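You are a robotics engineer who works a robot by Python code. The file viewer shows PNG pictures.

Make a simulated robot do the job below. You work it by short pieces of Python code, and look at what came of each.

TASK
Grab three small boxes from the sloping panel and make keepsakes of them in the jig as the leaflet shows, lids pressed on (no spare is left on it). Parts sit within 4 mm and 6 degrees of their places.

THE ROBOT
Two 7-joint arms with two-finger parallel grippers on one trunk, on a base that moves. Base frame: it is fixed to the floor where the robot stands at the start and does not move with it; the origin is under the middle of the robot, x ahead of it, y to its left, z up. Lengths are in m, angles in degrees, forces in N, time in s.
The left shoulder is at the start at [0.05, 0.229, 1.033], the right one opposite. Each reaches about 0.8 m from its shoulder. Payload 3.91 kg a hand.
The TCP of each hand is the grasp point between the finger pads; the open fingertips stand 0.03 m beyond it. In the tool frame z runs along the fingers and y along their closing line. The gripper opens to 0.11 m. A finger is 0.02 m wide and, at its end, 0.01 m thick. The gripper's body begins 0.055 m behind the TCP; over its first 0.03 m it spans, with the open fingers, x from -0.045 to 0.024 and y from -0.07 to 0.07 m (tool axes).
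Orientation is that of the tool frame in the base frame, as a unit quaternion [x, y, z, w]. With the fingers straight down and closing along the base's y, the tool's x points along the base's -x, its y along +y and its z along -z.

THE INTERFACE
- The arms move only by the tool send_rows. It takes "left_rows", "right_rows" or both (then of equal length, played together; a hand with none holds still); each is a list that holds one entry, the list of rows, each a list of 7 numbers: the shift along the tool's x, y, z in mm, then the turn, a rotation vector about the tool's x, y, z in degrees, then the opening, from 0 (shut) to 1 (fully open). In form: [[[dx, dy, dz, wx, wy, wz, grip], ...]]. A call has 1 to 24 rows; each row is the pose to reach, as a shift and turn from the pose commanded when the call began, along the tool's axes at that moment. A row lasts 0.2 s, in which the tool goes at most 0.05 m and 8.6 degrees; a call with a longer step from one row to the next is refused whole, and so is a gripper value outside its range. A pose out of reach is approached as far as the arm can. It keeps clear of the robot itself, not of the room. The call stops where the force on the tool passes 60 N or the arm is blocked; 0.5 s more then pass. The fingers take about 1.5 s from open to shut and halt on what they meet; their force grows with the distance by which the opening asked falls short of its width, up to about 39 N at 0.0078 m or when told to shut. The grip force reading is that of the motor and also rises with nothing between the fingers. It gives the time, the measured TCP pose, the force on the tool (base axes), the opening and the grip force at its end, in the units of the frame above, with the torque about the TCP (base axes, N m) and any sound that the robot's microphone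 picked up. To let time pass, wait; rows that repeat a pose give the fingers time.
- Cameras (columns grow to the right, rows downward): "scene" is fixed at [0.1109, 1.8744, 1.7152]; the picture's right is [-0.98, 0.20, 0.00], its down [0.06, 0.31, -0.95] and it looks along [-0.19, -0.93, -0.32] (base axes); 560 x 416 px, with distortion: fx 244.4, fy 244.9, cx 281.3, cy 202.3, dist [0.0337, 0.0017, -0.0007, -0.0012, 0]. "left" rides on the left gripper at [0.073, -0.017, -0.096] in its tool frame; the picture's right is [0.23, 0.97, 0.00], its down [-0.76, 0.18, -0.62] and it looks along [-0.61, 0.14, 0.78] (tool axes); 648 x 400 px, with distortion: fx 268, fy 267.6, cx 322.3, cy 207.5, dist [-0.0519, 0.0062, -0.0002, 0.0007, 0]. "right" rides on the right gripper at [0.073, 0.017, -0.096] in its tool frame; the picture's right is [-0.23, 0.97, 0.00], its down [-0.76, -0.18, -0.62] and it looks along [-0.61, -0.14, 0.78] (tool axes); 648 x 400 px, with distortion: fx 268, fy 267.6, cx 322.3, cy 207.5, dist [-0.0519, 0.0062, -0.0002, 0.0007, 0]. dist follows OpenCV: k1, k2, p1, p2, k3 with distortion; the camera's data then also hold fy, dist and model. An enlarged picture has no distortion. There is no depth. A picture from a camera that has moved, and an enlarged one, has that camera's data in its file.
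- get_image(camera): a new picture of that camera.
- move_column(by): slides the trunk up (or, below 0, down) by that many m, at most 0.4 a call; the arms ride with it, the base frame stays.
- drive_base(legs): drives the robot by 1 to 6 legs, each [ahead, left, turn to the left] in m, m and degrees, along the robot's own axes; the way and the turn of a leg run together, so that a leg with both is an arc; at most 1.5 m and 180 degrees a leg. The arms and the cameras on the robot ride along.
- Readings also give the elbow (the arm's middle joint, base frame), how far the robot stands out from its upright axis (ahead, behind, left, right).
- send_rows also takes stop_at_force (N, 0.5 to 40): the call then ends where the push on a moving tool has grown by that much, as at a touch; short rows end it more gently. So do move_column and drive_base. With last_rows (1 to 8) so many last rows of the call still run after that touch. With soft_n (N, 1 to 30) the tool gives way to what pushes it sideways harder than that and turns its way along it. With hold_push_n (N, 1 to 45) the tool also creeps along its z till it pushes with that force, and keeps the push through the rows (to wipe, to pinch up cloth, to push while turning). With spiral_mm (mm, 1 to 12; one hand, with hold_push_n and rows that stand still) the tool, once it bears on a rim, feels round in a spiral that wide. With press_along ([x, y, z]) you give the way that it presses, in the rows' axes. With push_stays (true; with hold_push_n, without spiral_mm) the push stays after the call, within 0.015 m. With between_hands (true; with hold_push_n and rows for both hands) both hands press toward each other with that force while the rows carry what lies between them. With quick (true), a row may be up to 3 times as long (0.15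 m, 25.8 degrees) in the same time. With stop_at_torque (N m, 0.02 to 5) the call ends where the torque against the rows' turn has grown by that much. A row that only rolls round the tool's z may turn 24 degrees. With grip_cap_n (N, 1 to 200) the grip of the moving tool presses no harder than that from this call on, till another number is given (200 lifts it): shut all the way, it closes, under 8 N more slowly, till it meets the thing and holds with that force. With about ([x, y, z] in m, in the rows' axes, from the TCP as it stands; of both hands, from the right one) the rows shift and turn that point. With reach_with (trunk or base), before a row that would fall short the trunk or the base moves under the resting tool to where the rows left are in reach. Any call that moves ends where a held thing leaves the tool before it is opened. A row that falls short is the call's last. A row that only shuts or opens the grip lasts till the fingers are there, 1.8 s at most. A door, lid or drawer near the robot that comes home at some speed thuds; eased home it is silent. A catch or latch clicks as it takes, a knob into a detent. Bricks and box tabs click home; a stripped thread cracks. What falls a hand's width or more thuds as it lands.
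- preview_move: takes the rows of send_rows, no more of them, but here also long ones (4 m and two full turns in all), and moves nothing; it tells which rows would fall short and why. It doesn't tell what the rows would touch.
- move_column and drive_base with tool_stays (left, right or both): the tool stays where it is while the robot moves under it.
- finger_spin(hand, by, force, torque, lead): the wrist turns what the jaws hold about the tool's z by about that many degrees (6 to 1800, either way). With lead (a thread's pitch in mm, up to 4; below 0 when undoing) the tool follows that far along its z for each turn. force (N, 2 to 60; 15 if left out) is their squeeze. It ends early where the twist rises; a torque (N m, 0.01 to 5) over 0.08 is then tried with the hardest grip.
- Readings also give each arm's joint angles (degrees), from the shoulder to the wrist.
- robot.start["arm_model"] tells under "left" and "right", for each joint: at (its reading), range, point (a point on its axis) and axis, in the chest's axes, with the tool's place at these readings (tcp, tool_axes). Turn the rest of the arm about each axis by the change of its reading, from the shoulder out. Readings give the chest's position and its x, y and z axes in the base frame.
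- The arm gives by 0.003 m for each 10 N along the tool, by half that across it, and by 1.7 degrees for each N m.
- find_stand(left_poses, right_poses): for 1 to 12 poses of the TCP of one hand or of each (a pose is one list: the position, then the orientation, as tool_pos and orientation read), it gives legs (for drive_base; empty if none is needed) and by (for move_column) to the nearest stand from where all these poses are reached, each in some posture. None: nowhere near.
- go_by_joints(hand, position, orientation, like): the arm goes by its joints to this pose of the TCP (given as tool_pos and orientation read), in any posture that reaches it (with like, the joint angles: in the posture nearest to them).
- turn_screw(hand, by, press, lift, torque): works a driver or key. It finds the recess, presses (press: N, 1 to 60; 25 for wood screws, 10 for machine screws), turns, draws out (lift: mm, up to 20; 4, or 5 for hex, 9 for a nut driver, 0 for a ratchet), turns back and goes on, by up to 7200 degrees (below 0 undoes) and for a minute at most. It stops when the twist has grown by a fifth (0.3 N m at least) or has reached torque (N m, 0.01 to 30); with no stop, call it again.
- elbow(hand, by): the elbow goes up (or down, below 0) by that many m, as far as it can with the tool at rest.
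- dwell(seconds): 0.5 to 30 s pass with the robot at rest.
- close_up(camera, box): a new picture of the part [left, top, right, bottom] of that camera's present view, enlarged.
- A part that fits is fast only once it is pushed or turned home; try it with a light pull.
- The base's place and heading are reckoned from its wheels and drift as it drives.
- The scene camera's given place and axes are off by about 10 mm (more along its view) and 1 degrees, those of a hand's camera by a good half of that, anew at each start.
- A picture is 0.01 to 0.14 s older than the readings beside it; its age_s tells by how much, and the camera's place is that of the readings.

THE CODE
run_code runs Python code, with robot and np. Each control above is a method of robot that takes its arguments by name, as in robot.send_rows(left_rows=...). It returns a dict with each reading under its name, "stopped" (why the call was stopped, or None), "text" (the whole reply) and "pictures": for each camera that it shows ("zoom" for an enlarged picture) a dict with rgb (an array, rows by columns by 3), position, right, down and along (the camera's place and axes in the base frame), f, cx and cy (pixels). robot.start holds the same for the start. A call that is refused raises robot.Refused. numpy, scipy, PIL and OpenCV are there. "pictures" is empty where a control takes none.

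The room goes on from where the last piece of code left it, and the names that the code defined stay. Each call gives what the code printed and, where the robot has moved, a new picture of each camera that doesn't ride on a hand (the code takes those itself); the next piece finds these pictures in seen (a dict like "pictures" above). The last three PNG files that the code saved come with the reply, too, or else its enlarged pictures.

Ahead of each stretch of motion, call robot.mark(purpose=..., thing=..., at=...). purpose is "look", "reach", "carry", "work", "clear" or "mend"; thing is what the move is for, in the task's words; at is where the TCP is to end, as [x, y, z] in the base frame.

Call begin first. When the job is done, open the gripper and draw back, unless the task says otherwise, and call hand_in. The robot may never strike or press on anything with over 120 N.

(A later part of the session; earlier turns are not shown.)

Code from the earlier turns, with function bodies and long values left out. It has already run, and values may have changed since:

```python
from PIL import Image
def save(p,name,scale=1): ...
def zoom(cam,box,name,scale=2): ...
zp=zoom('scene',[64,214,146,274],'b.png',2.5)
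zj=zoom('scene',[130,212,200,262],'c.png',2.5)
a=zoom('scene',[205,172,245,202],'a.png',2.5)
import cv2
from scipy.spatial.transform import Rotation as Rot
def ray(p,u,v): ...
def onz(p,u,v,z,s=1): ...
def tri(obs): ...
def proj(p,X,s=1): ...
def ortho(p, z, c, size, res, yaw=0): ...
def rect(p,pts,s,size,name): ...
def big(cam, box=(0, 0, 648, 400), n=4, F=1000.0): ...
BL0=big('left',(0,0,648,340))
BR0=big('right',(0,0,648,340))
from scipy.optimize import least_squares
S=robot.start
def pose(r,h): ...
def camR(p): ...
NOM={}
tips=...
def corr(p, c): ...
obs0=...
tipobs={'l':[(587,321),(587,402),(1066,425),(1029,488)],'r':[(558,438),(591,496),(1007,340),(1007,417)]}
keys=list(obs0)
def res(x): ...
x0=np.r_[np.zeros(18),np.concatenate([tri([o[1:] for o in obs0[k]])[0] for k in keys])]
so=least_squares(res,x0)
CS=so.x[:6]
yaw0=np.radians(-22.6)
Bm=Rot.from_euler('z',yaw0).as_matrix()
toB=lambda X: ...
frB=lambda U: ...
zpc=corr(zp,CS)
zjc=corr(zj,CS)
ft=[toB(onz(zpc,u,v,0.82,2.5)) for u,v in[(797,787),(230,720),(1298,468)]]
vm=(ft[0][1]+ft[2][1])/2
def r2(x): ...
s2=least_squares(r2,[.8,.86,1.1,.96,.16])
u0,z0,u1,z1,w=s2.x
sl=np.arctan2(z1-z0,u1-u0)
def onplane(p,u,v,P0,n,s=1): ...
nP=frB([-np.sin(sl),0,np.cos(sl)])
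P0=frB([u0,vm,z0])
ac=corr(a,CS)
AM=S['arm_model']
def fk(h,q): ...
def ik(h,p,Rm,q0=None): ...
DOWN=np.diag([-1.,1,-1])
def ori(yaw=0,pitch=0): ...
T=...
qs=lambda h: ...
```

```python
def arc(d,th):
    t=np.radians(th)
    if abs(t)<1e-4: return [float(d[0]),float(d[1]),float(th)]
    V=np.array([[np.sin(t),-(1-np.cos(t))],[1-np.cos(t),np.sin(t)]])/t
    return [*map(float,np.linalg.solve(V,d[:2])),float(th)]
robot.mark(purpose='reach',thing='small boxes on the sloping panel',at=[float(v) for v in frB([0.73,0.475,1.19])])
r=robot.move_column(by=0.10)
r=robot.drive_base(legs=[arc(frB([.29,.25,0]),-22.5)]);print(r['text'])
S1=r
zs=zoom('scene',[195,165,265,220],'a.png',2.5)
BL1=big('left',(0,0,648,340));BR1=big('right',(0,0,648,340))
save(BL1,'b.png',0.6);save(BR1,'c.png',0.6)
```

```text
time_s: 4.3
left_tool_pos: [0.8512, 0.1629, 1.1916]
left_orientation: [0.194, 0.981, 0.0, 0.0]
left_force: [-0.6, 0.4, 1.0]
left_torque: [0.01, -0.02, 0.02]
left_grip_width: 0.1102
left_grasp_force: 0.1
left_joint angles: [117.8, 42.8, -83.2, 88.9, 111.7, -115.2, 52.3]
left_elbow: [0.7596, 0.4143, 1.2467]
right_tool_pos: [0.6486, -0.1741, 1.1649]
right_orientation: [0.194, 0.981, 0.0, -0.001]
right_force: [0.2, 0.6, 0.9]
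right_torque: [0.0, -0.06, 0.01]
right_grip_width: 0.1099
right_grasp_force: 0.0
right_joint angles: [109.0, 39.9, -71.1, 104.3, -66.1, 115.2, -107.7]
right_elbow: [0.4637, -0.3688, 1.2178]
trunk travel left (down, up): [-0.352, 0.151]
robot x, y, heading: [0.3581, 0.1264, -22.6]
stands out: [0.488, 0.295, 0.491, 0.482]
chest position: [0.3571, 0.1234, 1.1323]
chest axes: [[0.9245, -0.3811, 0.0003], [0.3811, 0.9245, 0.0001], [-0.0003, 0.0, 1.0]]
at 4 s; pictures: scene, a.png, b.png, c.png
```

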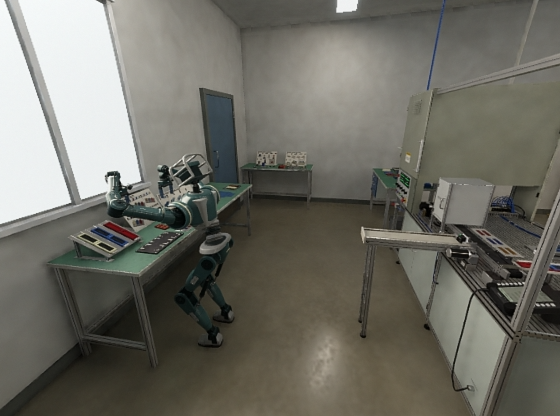

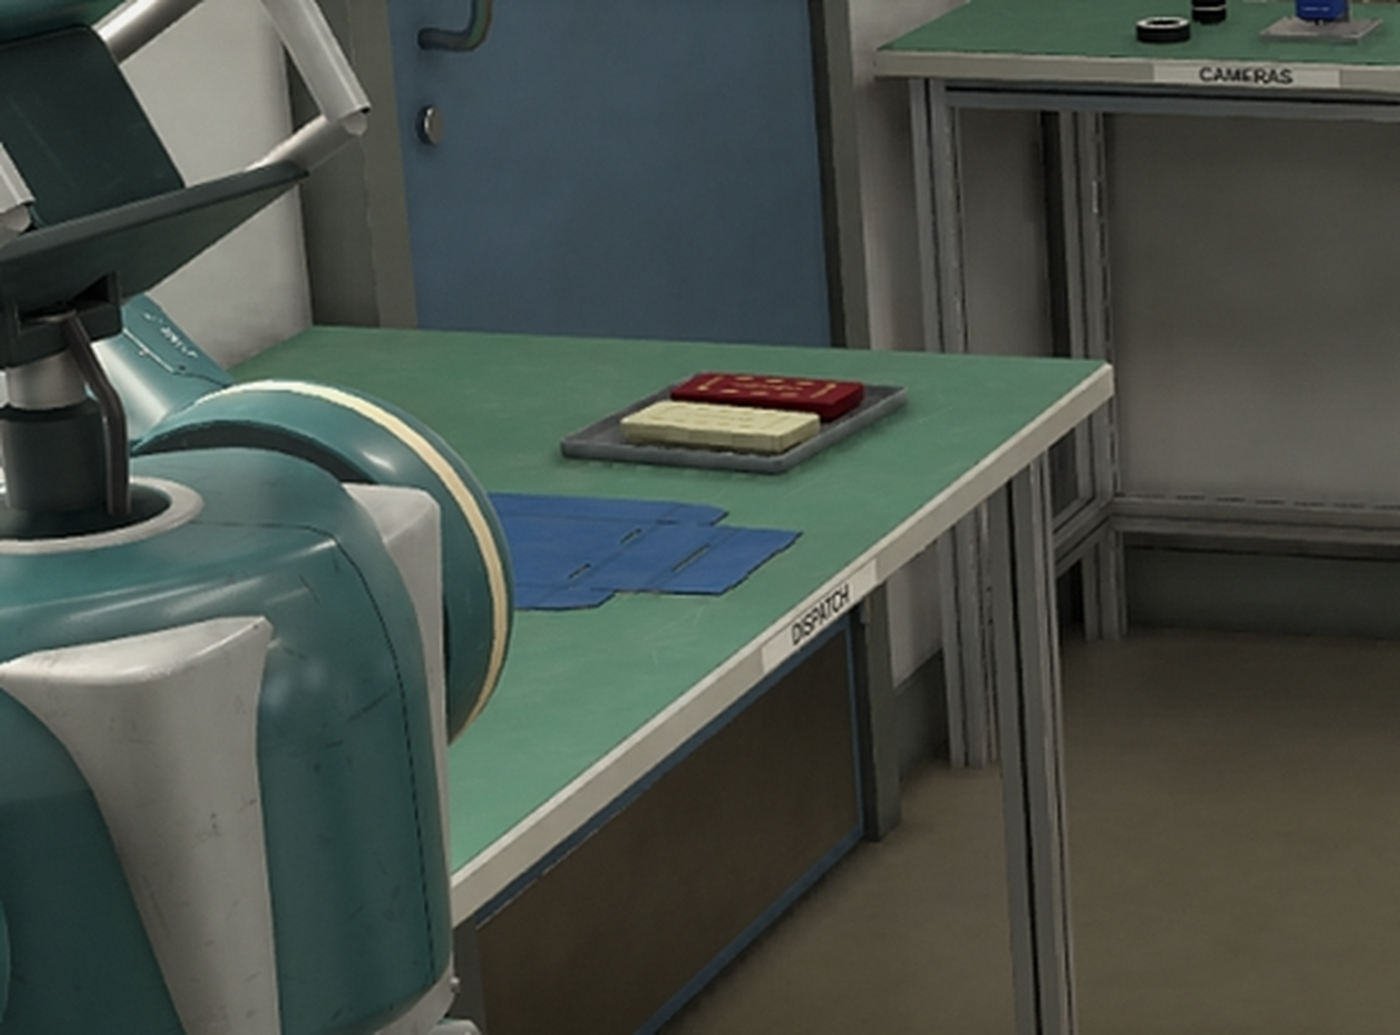

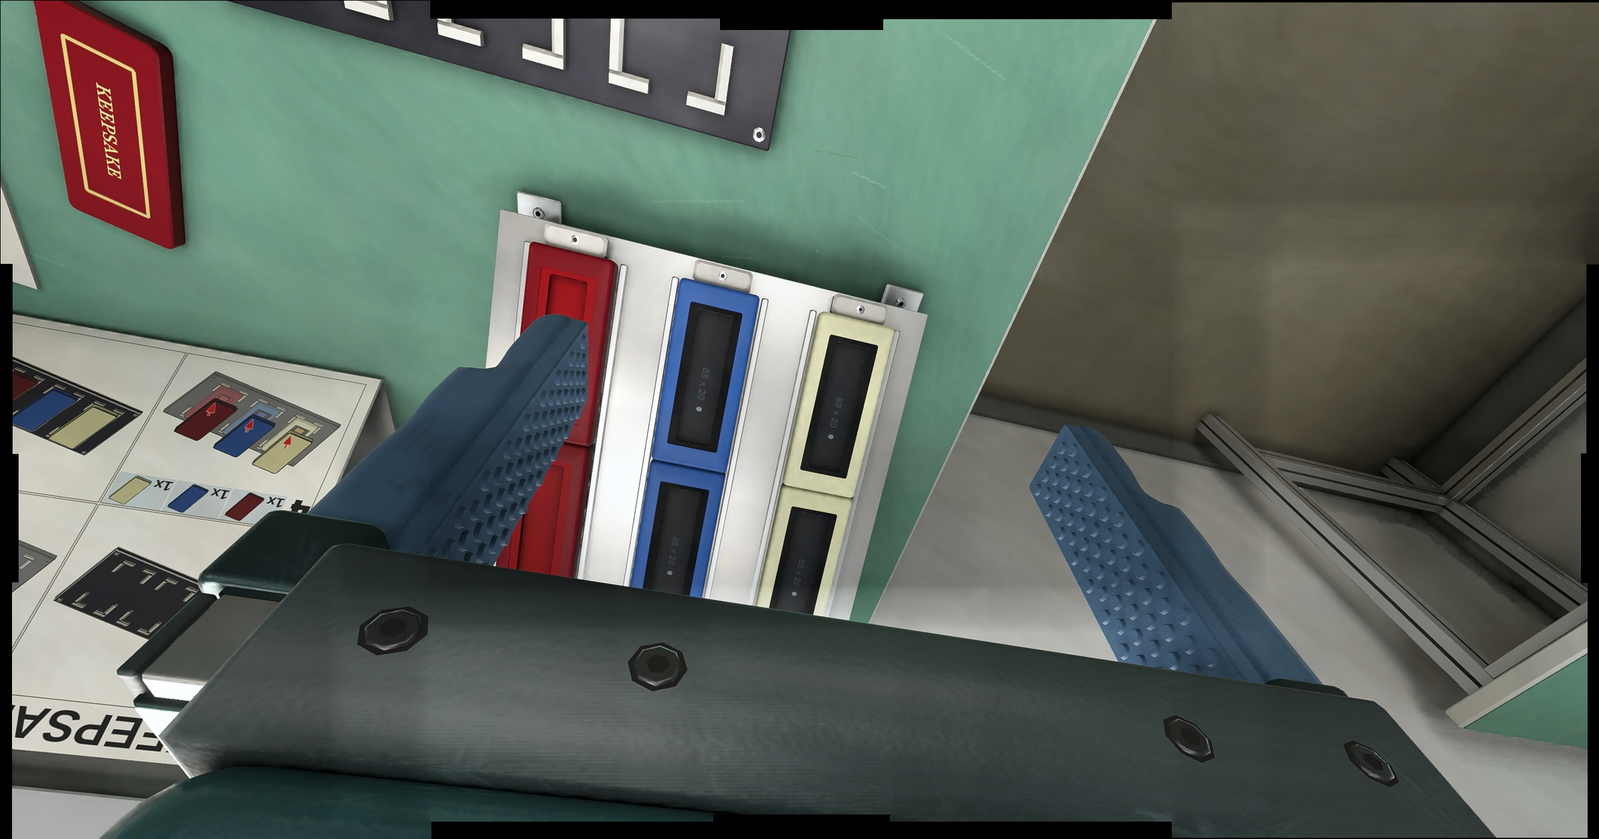

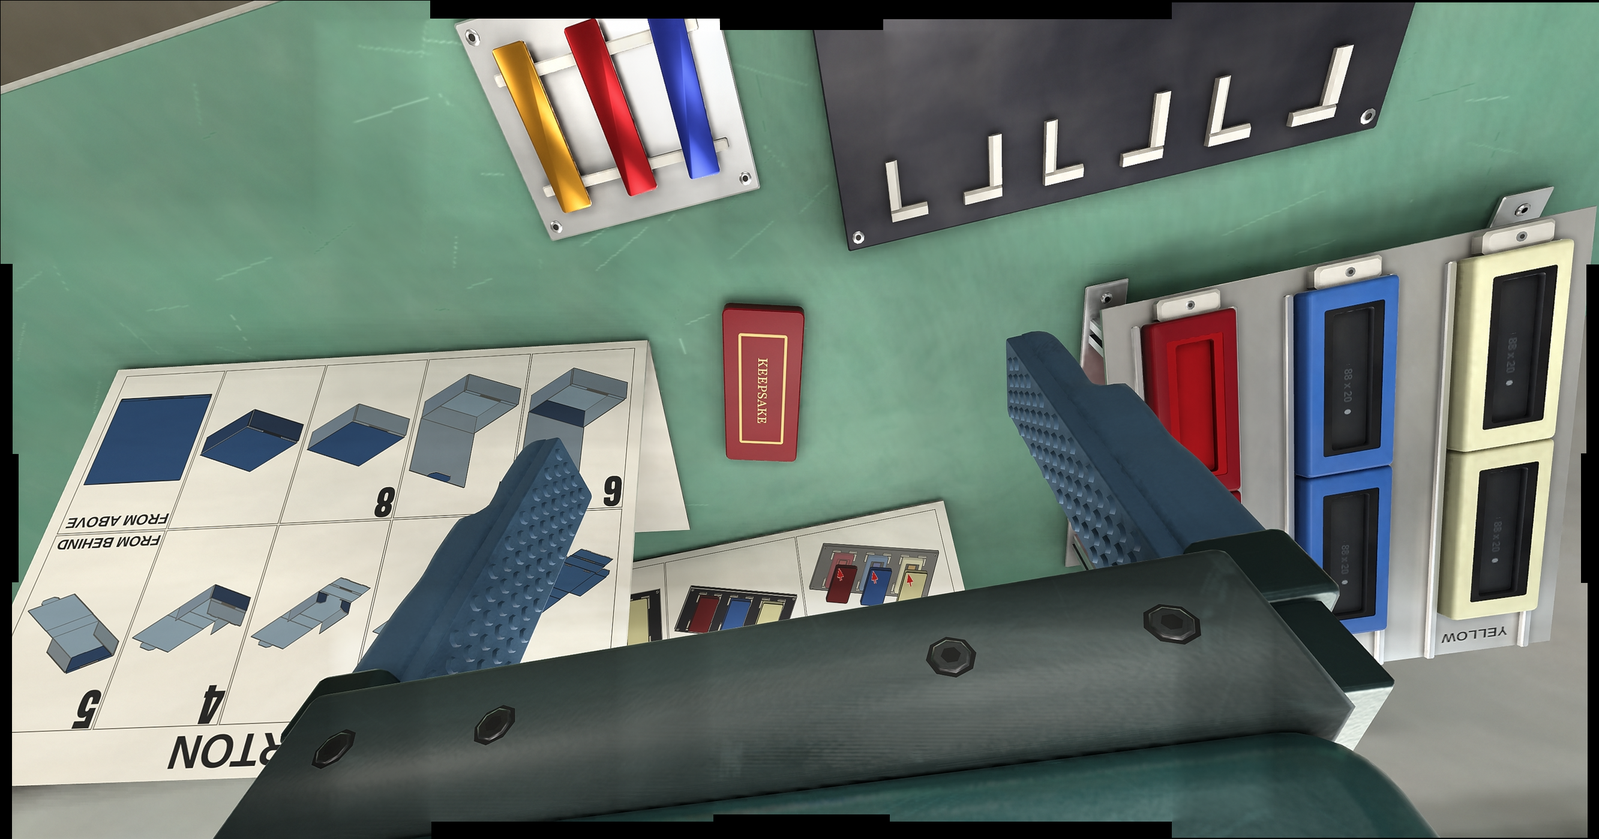

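```python
z1=zoom('scene',[140,185,200,240],'a.png',2.2)
z2=zoom('scene',[222,180,244,194],'b.png',2)
z3=zoom('scene',[378,164,402,182],'c.png',2)
```

```text
at 4 s; pictures: a.png, b.png, c.png
```

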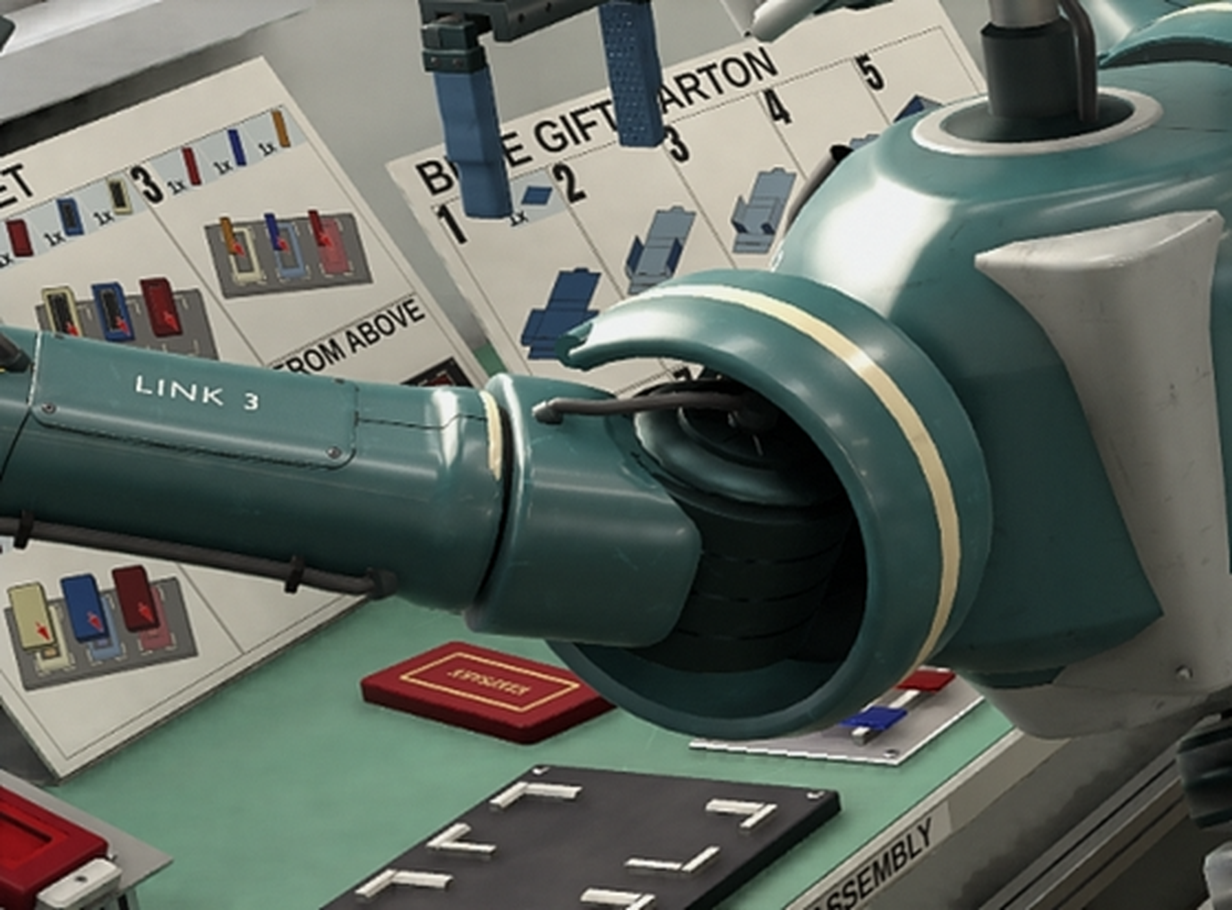

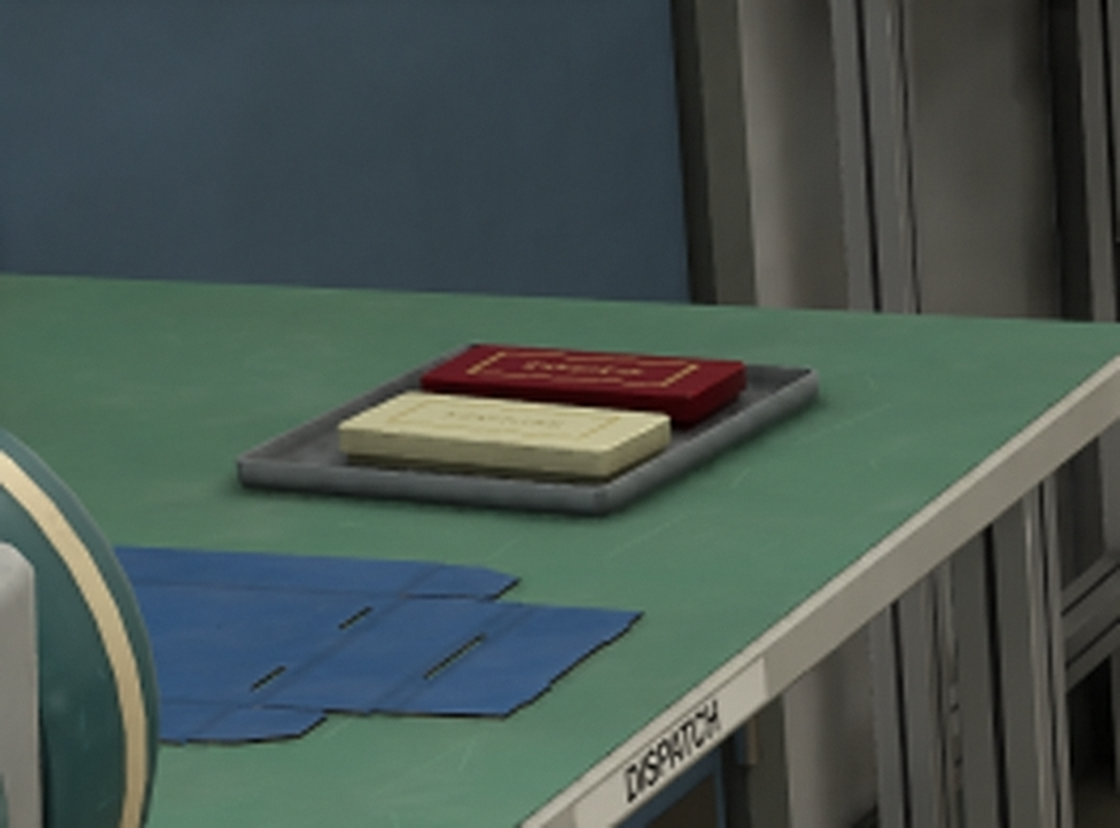

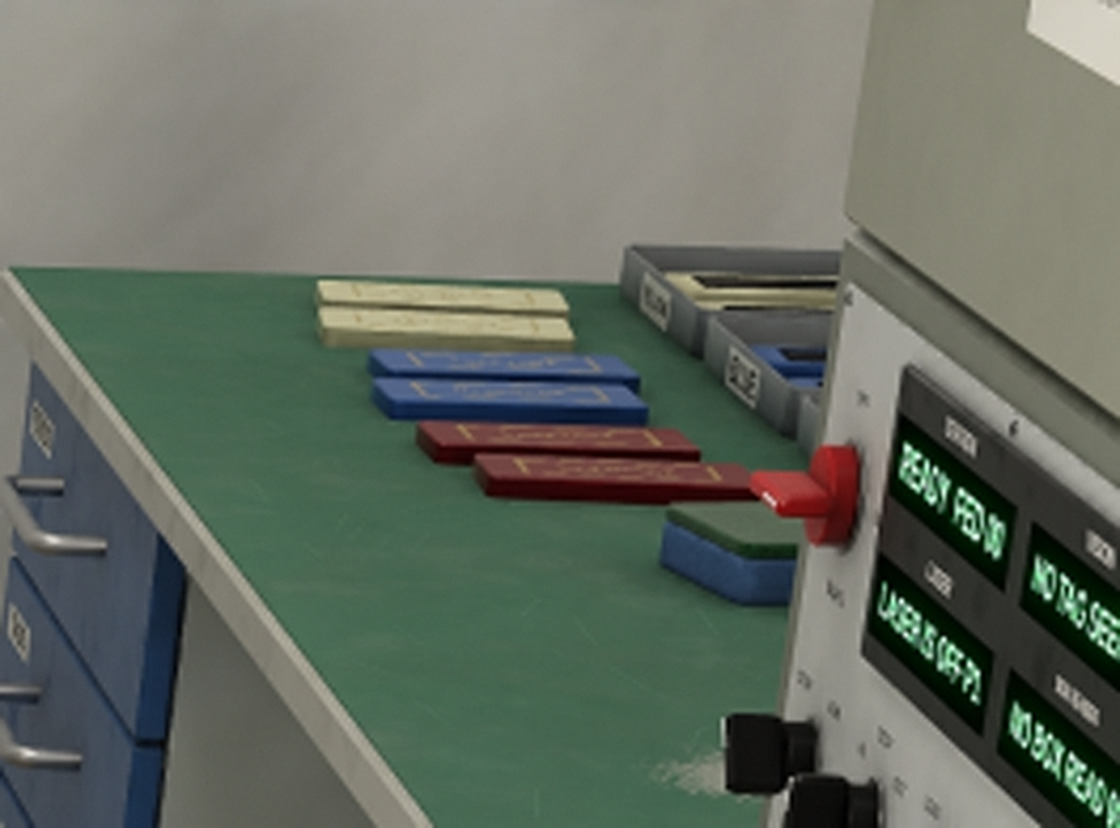

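```python
for h,p in(('left',BL1),('right',BR1)):
    t,Rm=pose(S1,h); print(h,Rm.T@(p['position']-t),np.degrees(Rot.from_matrix(NOM[h][1].T@Rm.T@camR(p)).as_rotvec()))
for r_,ps in((S,(BL0,BR0)),(S1,(BL1,BR1))):
    Cm=np.array(r_['chest axes']).T;cp=np.array(r_['chest position'])
    for h,p in zip(('left','right'),ps):
        t,Rm=pose(r_,h);print(h,'tcp in chest',Cm.T@(t-cp),'fk',fk(h,r_[h+'_joint angles'])[0],'cam in chest',Cm.T@(p['position']-cp))
    print('cam dist',np.linalg.norm(ps[0]['position']-ps[1]['position']),camR(ps[0]).T@(ps[0]['position']-ps[1]['position']),np.degrees(Rot.from_matrix(camR(ps[0]).T@camR(ps[1])).as_rotvec()))
def crop(p,box,name,k=2,s=1):
    l,t,r,b=[int(v/s) for v in box];im=Image.fromarray(p['rgb'][t:b,l:r]).resize((int((r-l)*k),int((b-t)*k)),Image.BICUBIC);im.save(name)
    q=dict(p);q.update(rgb=np.array(im),f=p['f']*k,cx=(p['cx']-l+.5)*k-.5,cy=(p['cy']-t+.5)*k-.5);return q
c1=zoom('left',[180,70,400,270],'a.png',2.2)
c2=zoom('right',[330,0,580,130],'b.png',2.4)
c3=zoom('right',[500,90,648,320],'c.png',2.2)
```

```text
left [ 0.0732 -0.0168 -0.0969] [ 0.1222 -0.0572 -0.1005]
right [ 0.0729  0.0171 -0.0961] [-0.1004  0.2054 -0.0093]
left tcp in chest [0.4409 0.2252 0.0572] fk [0.4405 0.2244 0.0579] cam in chest [0.3697 0.2072 0.1534]
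right tcp in chest [ 0.383  -0.1642  0.0325] fk [ 0.3829 -0.1641  0.0322] cam in chest [ 0.3088 -0.1466  0.1267]
cam dist 0.35999463884896954 [0.3304 0.1264 0.0666] [  0.0294 -16.5054  20.6521]
left tcp in chest [0.4418 0.2248 0.0592] fk [0.441  0.2242 0.0589] cam in chest [0.3686 0.208  0.1561]
right tcp in chest [ 0.3829 -0.1639  0.0325] fk [ 0.3831 -0.1635  0.0328] cam in chest [ 0.3102 -0.1469  0.1287]
cam dist 0.3606397648623901 [0.3321 0.125  0.0643] [ -0.0868 -16.3506  20.6575]
at 4 s; pictures: a.png, b.png, c.png
```

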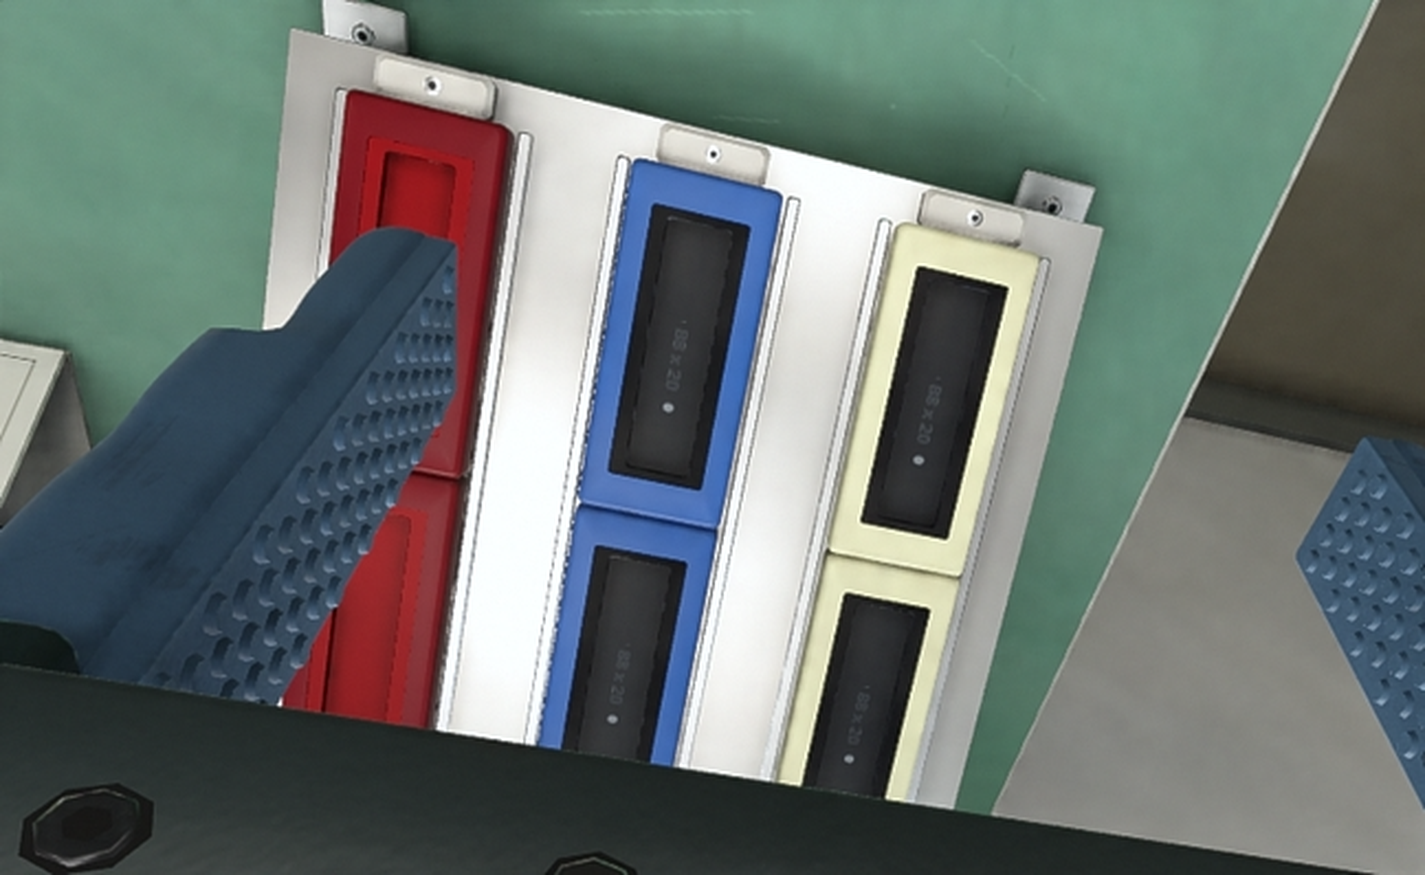

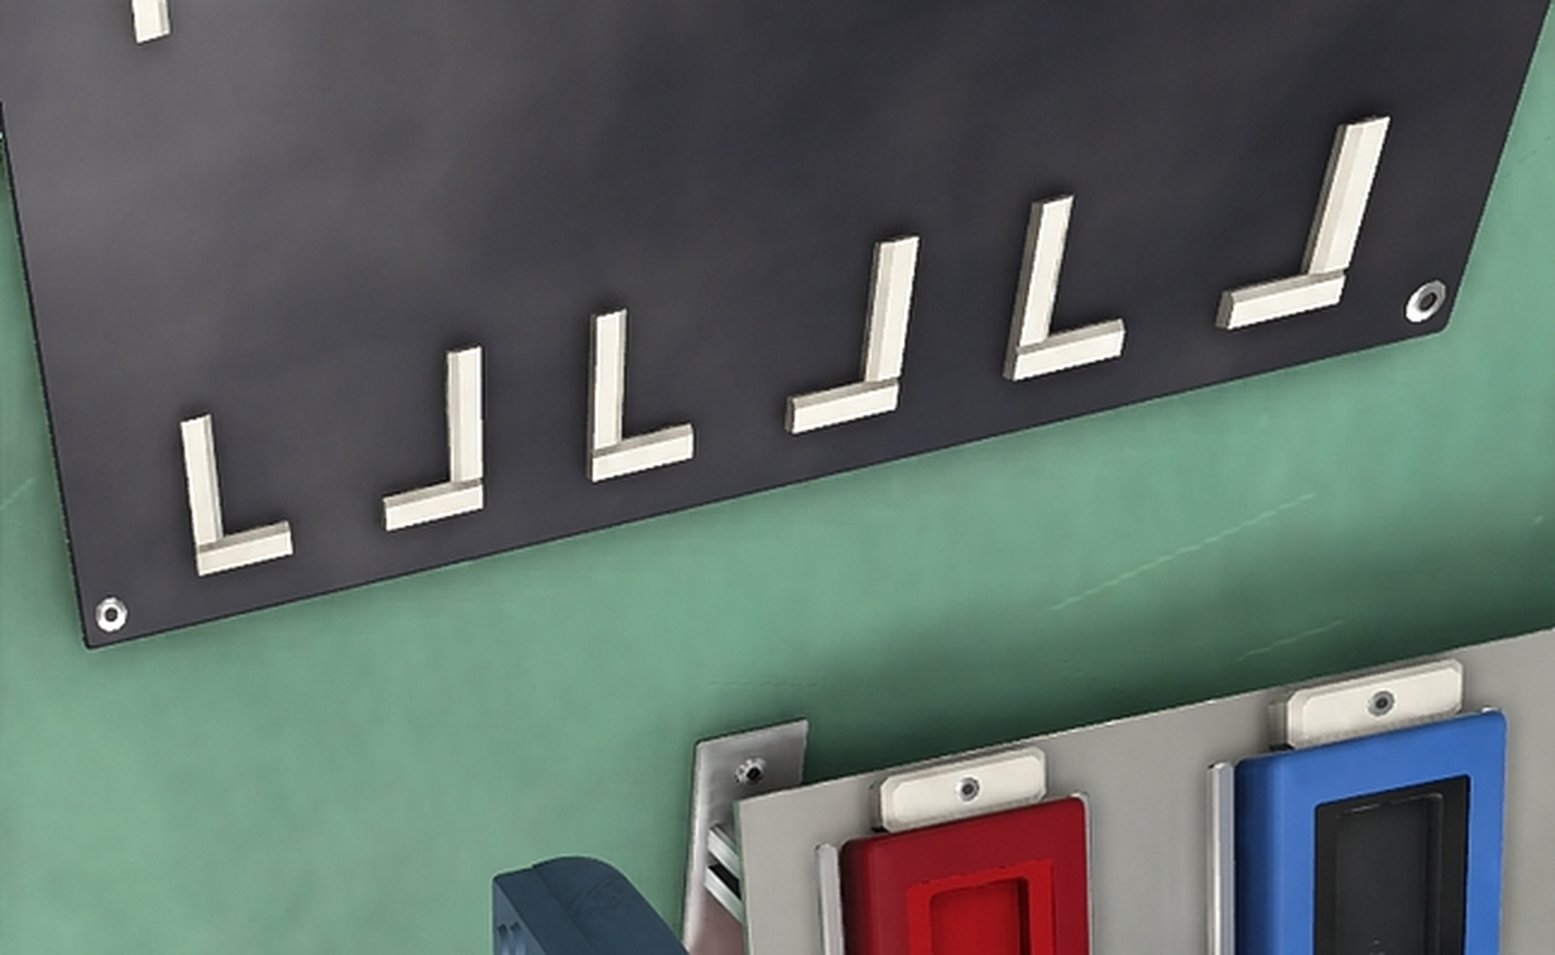

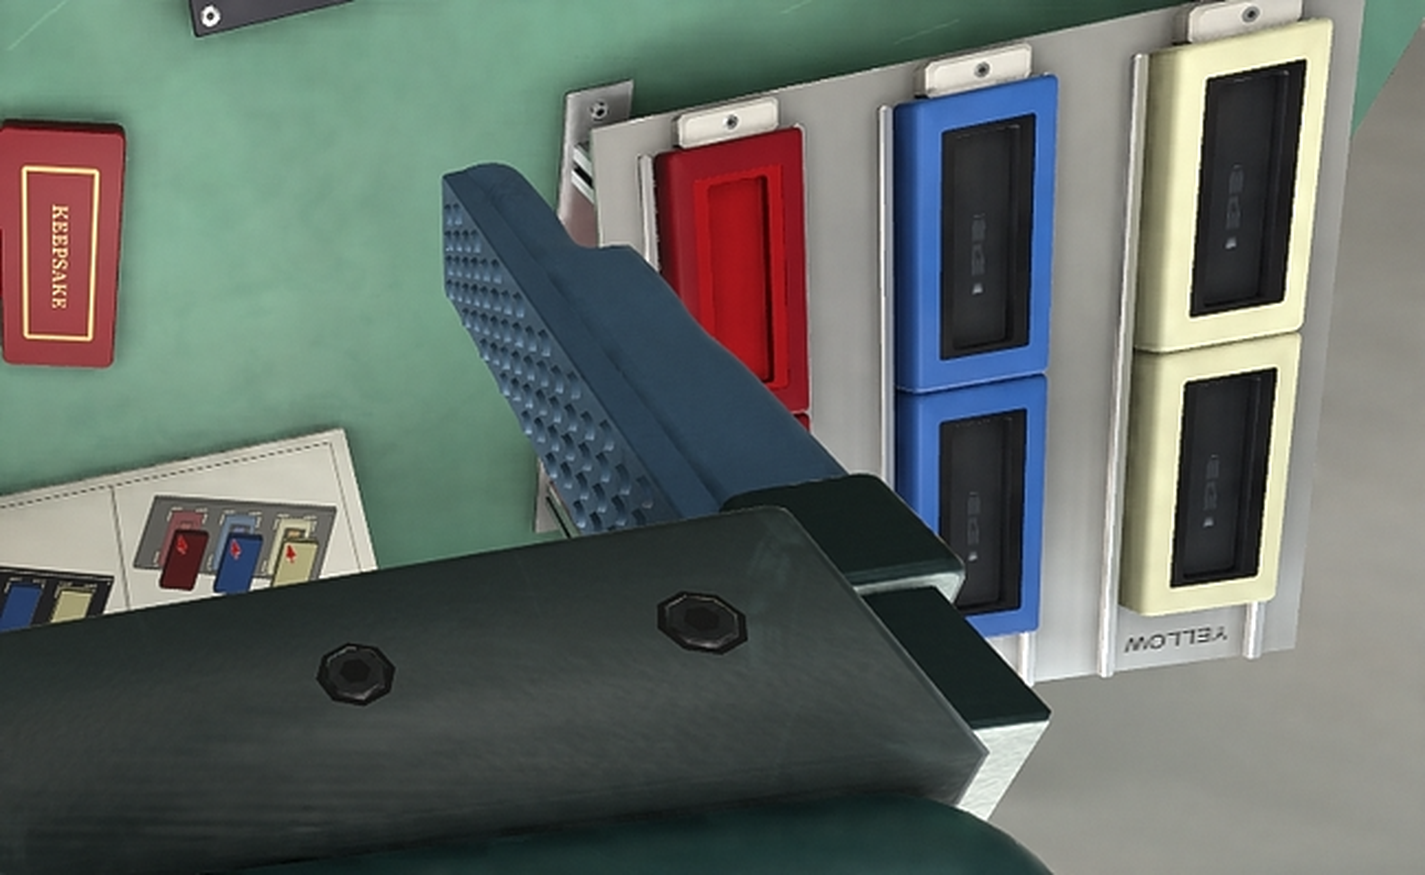

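```python
VIEWS={};OBS=[];TIPS=[]
HE0={}
for h,sg in(('left',-1),('right',1)):
    Rs=Rot.from_matrix([pose(r_,h)[1].T@camR(p) for r_,p in((S,{'left':BL0,'right':BR0}[h]),(S1,{'left':BL1,'right':BR1}[h]))]).mean().as_matrix()
    HE0[h]=(np.array([.073,.017*sg,-.096]),Rs)
SC0=(np.array(zp['position']),camR(zp))
def addview(name,h,r_,stand,p=None):
    t,Rm=pose(r_,h)
    if p is not None: Rm=Rot.from_matrix([Rm,camR(p)@HE0[h][1].T]).mean().as_matrix()
    VIEWS[name]=(h,t,Rm,stand)
def nrm(p,u,v,s): return np.array([((u+.5)/s-.5-p['cx'])/p['f'],((v+.5)/s-.5-p['cy'])/p['f']])
def addobs(view,p,s,d,sig=1.0):
    for k,(u,v) in d.items(): OBS.append((view,k,nrm(p,u,v,s),sig/(p['f']*s)))
addview('L0','left',S,0,BL0);addview('R0','right',S,0,BR0);addview('L1','left',S1,1,BL1);addview('R1','right',S1,1,BR1)
for k,l in obs0.items():
    for c,p,u,v,s in l: addobs({'s':'S','l':'L0','r':'R0'}[c],p,s,{k:(u,v)},2 if c=='s' else (1.5 if k=='tc' else .7))
for h,c,p in(('left','l',BL0),('right','r',BR0)):
    for X,(u,v) in zip(tips,tipobs[c]): TIPS.append((h,X,nrm(p,u,v,.6),3/600))
# recess corners: a=near right, b=near left, c=far left, d=far right
addobs('S',zp,2.5,{'YuC':(279,382),'YuD':(363,342),'YuA':(572,450),'YuB':(492,491),'YlC':(559,524),'YlD':(637,483),'YlA':(846,592),'YlB':(775,635),
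 'BuC':(504,276),'BuD':(579,241),'BuA':(777,345),'BuB':(704,380),'BlC':(769,412),'BlD':(838,375),'BlA':(1037,479),'BlB':(974,517),
 'fL':(797,786),'fR':(1298,468),'sY':(857,645),'sB':(1051,527),'sR':(1225,422),'pNL':(762,745),'pNR':(1322,400),'pFL':(80,392)},2)
addobs('S',zj,2.5,{'jFL':(139,784)},2)
addobs('L1',c1,2.2,{'YlA':(917,266),'YlB':(1008,286),'YlC':(947,540),'YlD':(861,522),'YuA':(844,593),'YuB':(930,608),'BlA':(653,204),'BlB':(750,225),'BlC':(701,490),'BlD':(608,471),'BuA':(595,546),'BuB':(686,562),
 'fL':(1052,206),'fR':(363,35),'sY':(976,217),'sB':(713,154),'sR':(432,85),'pNL':(1103,228),'pNR':(291,29),'dYl':(918.5,460),'dYu':(849,758.5),'dBl':(668,407.5),'dBu':(612.5,719)},1.2)
addobs('L1',BL1,.6,{'jFL':(759,134.5),'lidA':(61,33.5),'lidB':(135,70),'lidC':(150,218),'lidD':(86,189)},.8)
addobs('R1',c3,2.2,{'YlA':(1207,78),'YlB':(1307,59),'YlC':(1286,301),'YlD':(1189,318),'YuA':(1185,383),'YuB':(1278,368),'YuC':(1258,575),'YuD':(1170,588),'BlA':(942,131),'BlB':(1036,113),'BlC':(1029,345),'BlD':(940,360),'BuA':(940,421),'BuB':(1026,408),'BuC':(1020,608),
 'sY':(1250,14),'pFL':(1295,648),'dYl':(1230,243),'dYu':(1208,521),'dBl':(977.5,289),'dBu':(973,555)},1.4)
addobs('R1',c2,2.4,{'jFR':(111,614),'jFL':(1428,300),'fR':(752,772),'sR':(968,789.5),'sB':(1382,703),'pNR':(739,800)},1.2)
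addobs('R1',BR1,.6,{'fL':(1523,209.5),'rFL':(745.5,178.5),'rFR':(556,227),'rNR':(472,37),'lidA':(739,333.5),'lidB':(786.5,335.5),'lidC':(782.5,443),'lidD':(740,442)},.8)
LEVEL=[['jNR','jNL','jFR','jFL'],['rNL','rFL','rNR','rFR'],['sY','sB','sR'],['fL','fR']]
SOL={}
def solveBA(world=1,verbose=True):
    global HE,SCN,PTS,VP,STD
    pk=sorted({o[1] for o in OBS});vk=list(VIEWS);sk=sorted({v[3] for v in VIEWS.values()}-{world})
    nv,ns=len(vk),len(sk);o1=18;o2=o1+3*ns;o3=o2+6*nv
    vi=np.array([(vk.index(o[0]) if o[0]!='S' else nv) for o in OBS]);pi=np.array([pk.index(o[1]) for o in OBS]);uv=np.array([o[2] for o in OBS]);sg=np.array([o[3] for o in OBS])
    rv=lambda w:Rot.from_rotvec(w).as_matrix()
    def cams(x):
        he={h:(HE0[h][0]+x[o+3:o+6],HE0[h][1]@rv(x[o:o+3])) for h,o in(('left',6),('right',12))}
        st={world:(np.zeros(3),np.eye(3))}
        for i,s in enumerate(sk): y=x[o1+3*i:o1+3*i+3];st[s]=(np.array([y[0],y[1],0]),rv([0,0,y[2]]))
        Ts=[];Rs=[]
        for i,k in enumerate(vk):
            h,t,Rm,s=VIEWS[k];y=x[o2+6*i:o2+6*i+6];R2=Rm@rv(y[:3]);t2=t+y[3:]
            Ts.append(st[s][1]@(t2+R2@he[h][0])+st[s][0]);Rs.append(st[s][1]@R2@he[h][1])
        Ts.append(st[0][1]@(SC0[0]+x[3:6])+st[0][0]);Rs.append(st[0][1]@SC0[1]@rv(x[:3]))
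        return he,st,np.array(Ts),np.array(Rs)
    x0=np.zeros(o3+3*len(pk));x0[:18]=SOL.get('c',0);he,st,Ts,Rs=cams(x0)
    for j,k in enumerate(pk):
        m=np.where(pi==j)[0];A=np.zeros((3,3));b=np.zeros(3)
        for i in m:
            d=Rs[vi[i]]@np.r_[uv[i],1];d/=np.linalg.norm(d);M=np.eye(3)-np.outer(d,d);A+=M;b+=M@Ts[vi[i]]
        A[2,2]+=1e-4;b[2]+=1e-4*.83;x0[o3+3*j:o3+3*j+3]=np.linalg.solve(A,b)
    def f(x):
        he,st,Ts,Rs=cams(x);P=x[o3:].reshape(-1,3)
        Xc=np.einsum('nij,ni->nj',Rs[vi],P[pi]-Ts[vi]);r=[((Xc[:,:2]/Xc[:,2:]-uv)/sg[:,None]).ravel()]
        for h,X,n_,s_ in TIPS: c=he[h][1].T@(X-he[h][0]);r.append((c[:2]/c[2]-n_)/s_)
        r+=[x[:3]/.017,x[3:6]/.012,x[6:9]/.008,x[9:12]/.005,x[12:15]/.008,x[15:18]/.005,x[o1:o2]/.05,(x[o2:o3].reshape(-1,6)/[.0015,.0015,.0015,.0004,.0004,.0004]).ravel(),(x[o3:]-x0[o3:])/.3]
        for g in LEVEL:
            z=P[[pk.index(k) for k in g if k in pk],2];r.append((z-z.mean())/.0003)
        return np.concatenate(r)
    s=least_squares(f,x0,loss='soft_l1',f_scale=2,x_scale=.001);x=s.x;SOL['c']=x[:18]
    HE,STD,Ts,Rs=cams(x);PTS=dict(zip(pk,x[o3:].reshape(-1,3)));VP={k:(Ts[i],Rs[i]) for i,k in enumerate(vk+['S'])}
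    if verbose:
        sd=np.sqrt(np.diag(np.linalg.inv(s.jac.T@s.jac)))
        e=np.linalg.norm(s.fun[:2*len(OBS)].reshape(-1,2),axis=1);print('cost',round(s.cost,1),'n',len(OBS),'worst',[(OBS[i][0],OBS[i][1],round(e[i],1)) for i in np.argsort(-e)[:4]])
        print(x[:18].reshape(3,6),'\nsd',sd[6:18],'\nstands',x[o1:o2])
def withpose(p,t,Rc):
    q=dict(p);q.update(position=t,right=Rc[:,0],down=Rc[:,1],along=Rc[:,2]);return q
def vw(p,view): return withpose(p,*VP[view])
def hc(p,h,r_):
    t,Rm=pose(r_,h);Rm=Rot.from_matrix([Rm,camR(p)@HE0[h][1].T]).mean().as_matrix();return withpose(p,t+Rm@HE[h][0],Rm@HE[h][1])
solveBA()
for k,X in PTS.items():print(k,toB(X))
```

```text
cost 21.1 n 106 worst [('S', 'BuB', np.float64(1.4)), ('S', 'fR', np.float64(1.2)), ('L1', 'pNR', np.float64(1.2)), ('S', 'YlC', np.float64(1.1))]
[[-0.0013 -0.0087  0.005  -0.0023  0.0021 -0.0044]
 [ 0.0054 -0.0005  0.0042 -0.0082 -0.0058  0.0026]
 [ 0.0008  0.0005  0.0038  0.0002  0.0045 -0.0038]] 
sd [0.0038 0.003  0.0023 0.0007 0.0006 0.0008 0.0034 0.0025 0.0024 0.0007
 0.0006 0.0008] 
stands [-0.0048  0.0056 -0.0089]
BlA [0.8111 0.4165 0.8745]
BlB [0.8106 0.4515 0.8752]
BlC [0.9008 0.4508 0.915 ]
BlD [0.9008 0.4155 0.9145]
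BuA [0.9275 0.4153 0.9263]
BuB [0.9277 0.4505 0.9264]
BuC [1.017  0.4493 0.9665]
BuD [1.3043 0.172  0.835 ]
YlA [0.8117 0.5147 0.8747]
YlB [0.8116 0.5496 0.875 ]
YlC [0.9014 0.549  0.9154]
YlD [0.9017 0.5137 0.9145]
YuA [0.9283 0.5134 0.9265]
YuB [0.9284 0.5489 0.9265]
YuC [1.018  0.5483 0.9661]
YuD [1.0179 0.5123 0.9664]
dBl [0.8773 0.4334 0.8994]
dBu [0.9936 0.4325 0.9508]
dYl [0.8783 0.5318 0.8989]
dYu [0.9945 0.5307 0.9506]
fL [0.7957 0.5694 0.8205]
fR [0.7935 0.2987 0.8205]
jFL [0.7103 0.4422 0.8281]
jFR [0.7077 0.1268 0.8281]
jNL [0.5569 0.4439 0.8281]
jNR [0.5536 0.1287 0.828 ]
lidA [0.7549 0.0279 0.8268]
lidB [0.7649 0.0624 0.8259]
lidC [0.8568 0.0362 0.8258]
lidD [0.8466 0.0013 0.826 ]
pFL [1.0708 0.5818 0.9729]
pNL [0.7906 0.5843 0.8486]
pNR [0.7884 0.284  0.8482]
rFL [0.6573 0.0611 0.8199]
rFR [ 0.6559 -0.0739  0.8199]
rNL [0.5524 0.0622 0.82  ]
rNR [ 0.5509 -0.0732  0.8199]
sB [0.7927 0.4341 0.8629]
sR [0.792  0.3358 0.8629]
sY [0.7934 0.5323 0.8627]
tc [0.5183 0.6618 0.8122]
at 4 s; pictures: none, as the robot has not moved
```

```python
OBS=[o for o in OBS if o[1]!='BuD']
dv=(PTS['jNL']+PTS['jFL']-PTS['jNR']-PTS['jFR']);YAW=np.degrees(np.arctan2(dv[1],dv[0]))-90;print(YAW)
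Bm=Rot.from_euler('z',YAW,degrees=True).as_matrix()
JC=toB(np.mean([PTS[k] for k in LEVEL[0]],0));print('jig',JC)
for k in['YuA','YuB','YuC','YuD','BuA','BuB','BuC','sY','sB','sR','pNL','pFL']:print(k,toB(PTS[k]))
from PIL import ImageDraw
def plane_view(p,C,eu,ev,size,res,grid=0.01,name=None):
    # up = eu, left = ev ; grid labels in mm from C
    w,h=int(size[0]/res),int(size[1]/res);U,V=np.meshgrid(np.arange(w),np.arange(h))
    X=(C+((h/2-V)*res)[...,None]*eu+((w/2-U)*res)[...,None]*ev).reshape(-1,3)
    uv=proj(p,X).astype(np.float32);uv[((X-p['position'])@p['along'])<=0]=-10
    im=Image.fromarray(cv2.remap(p['rgb'],uv[:,0].reshape(h,w),uv[:,1].reshape(h,w),cv2.INTER_CUBIC))
    if grid:
        d=ImageDraw.Draw(im)
        for i in range(-40,41):
            x=w/2-i*grid/res;y=h/2-i*grid/res
            d.line([(x,0),(x,8)],fill='magenta');d.text((x-8,10),str(round(i*grid*1000)),fill='magenta');d.line([(0,y),(8,y)],fill='magenta');d.text((10,y-5),str(round(i*grid*1000)),fill='magenta')
    if name: im.save(name)
    return im
EU,EV,EZ=Bm.T
sl=np.radians(24);ES=EU*np.cos(sl)+EZ*np.sin(sl);EN=-EU*np.sin(sl)+EZ*np.cos(sl)
plane_view(vw(zj,'S'),frB([JC[0],JC[1],.831]),EU,EV,(.35,.2),.00025,name='a.png')
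plane_view(vw(c2,'R1'),frB([JC[0],JC[1],.831]),EU,EV,(.35,.2),.00025,name='b.png')
Yl=np.mean([PTS['Yl'+k] for k in 'ABCD'],0)
c4=zoom('left',[255,105,385,225],'x.png',2)
plane_view(vw(c4,'L1'),Yl-EV*.049,ES,EV,(.2,.16),.00016,name='c.png')
```

```text
-23.146983972624014
jig [0.6294 0.2914 0.8281]
YuA [0.9234 0.5223 0.9265]
YuB [0.9231 0.5578 0.9265]
YuC [1.0127 0.558  0.9661]
YuD [1.013  0.522  0.9664]
BuA [0.9235 0.4242 0.9263]
BuB [0.9233 0.4593 0.9264]
BuC [1.0127 0.459  0.9665]
sY [0.7883 0.5399 0.8627]
sB [0.7885 0.4417 0.8629]
sR [0.7887 0.3434 0.8629]
pNL [0.785  0.5919 0.8486]
pFL [1.0652 0.5919 0.9729]
at 4 s; pictures: b.png, x.png, c.png
```

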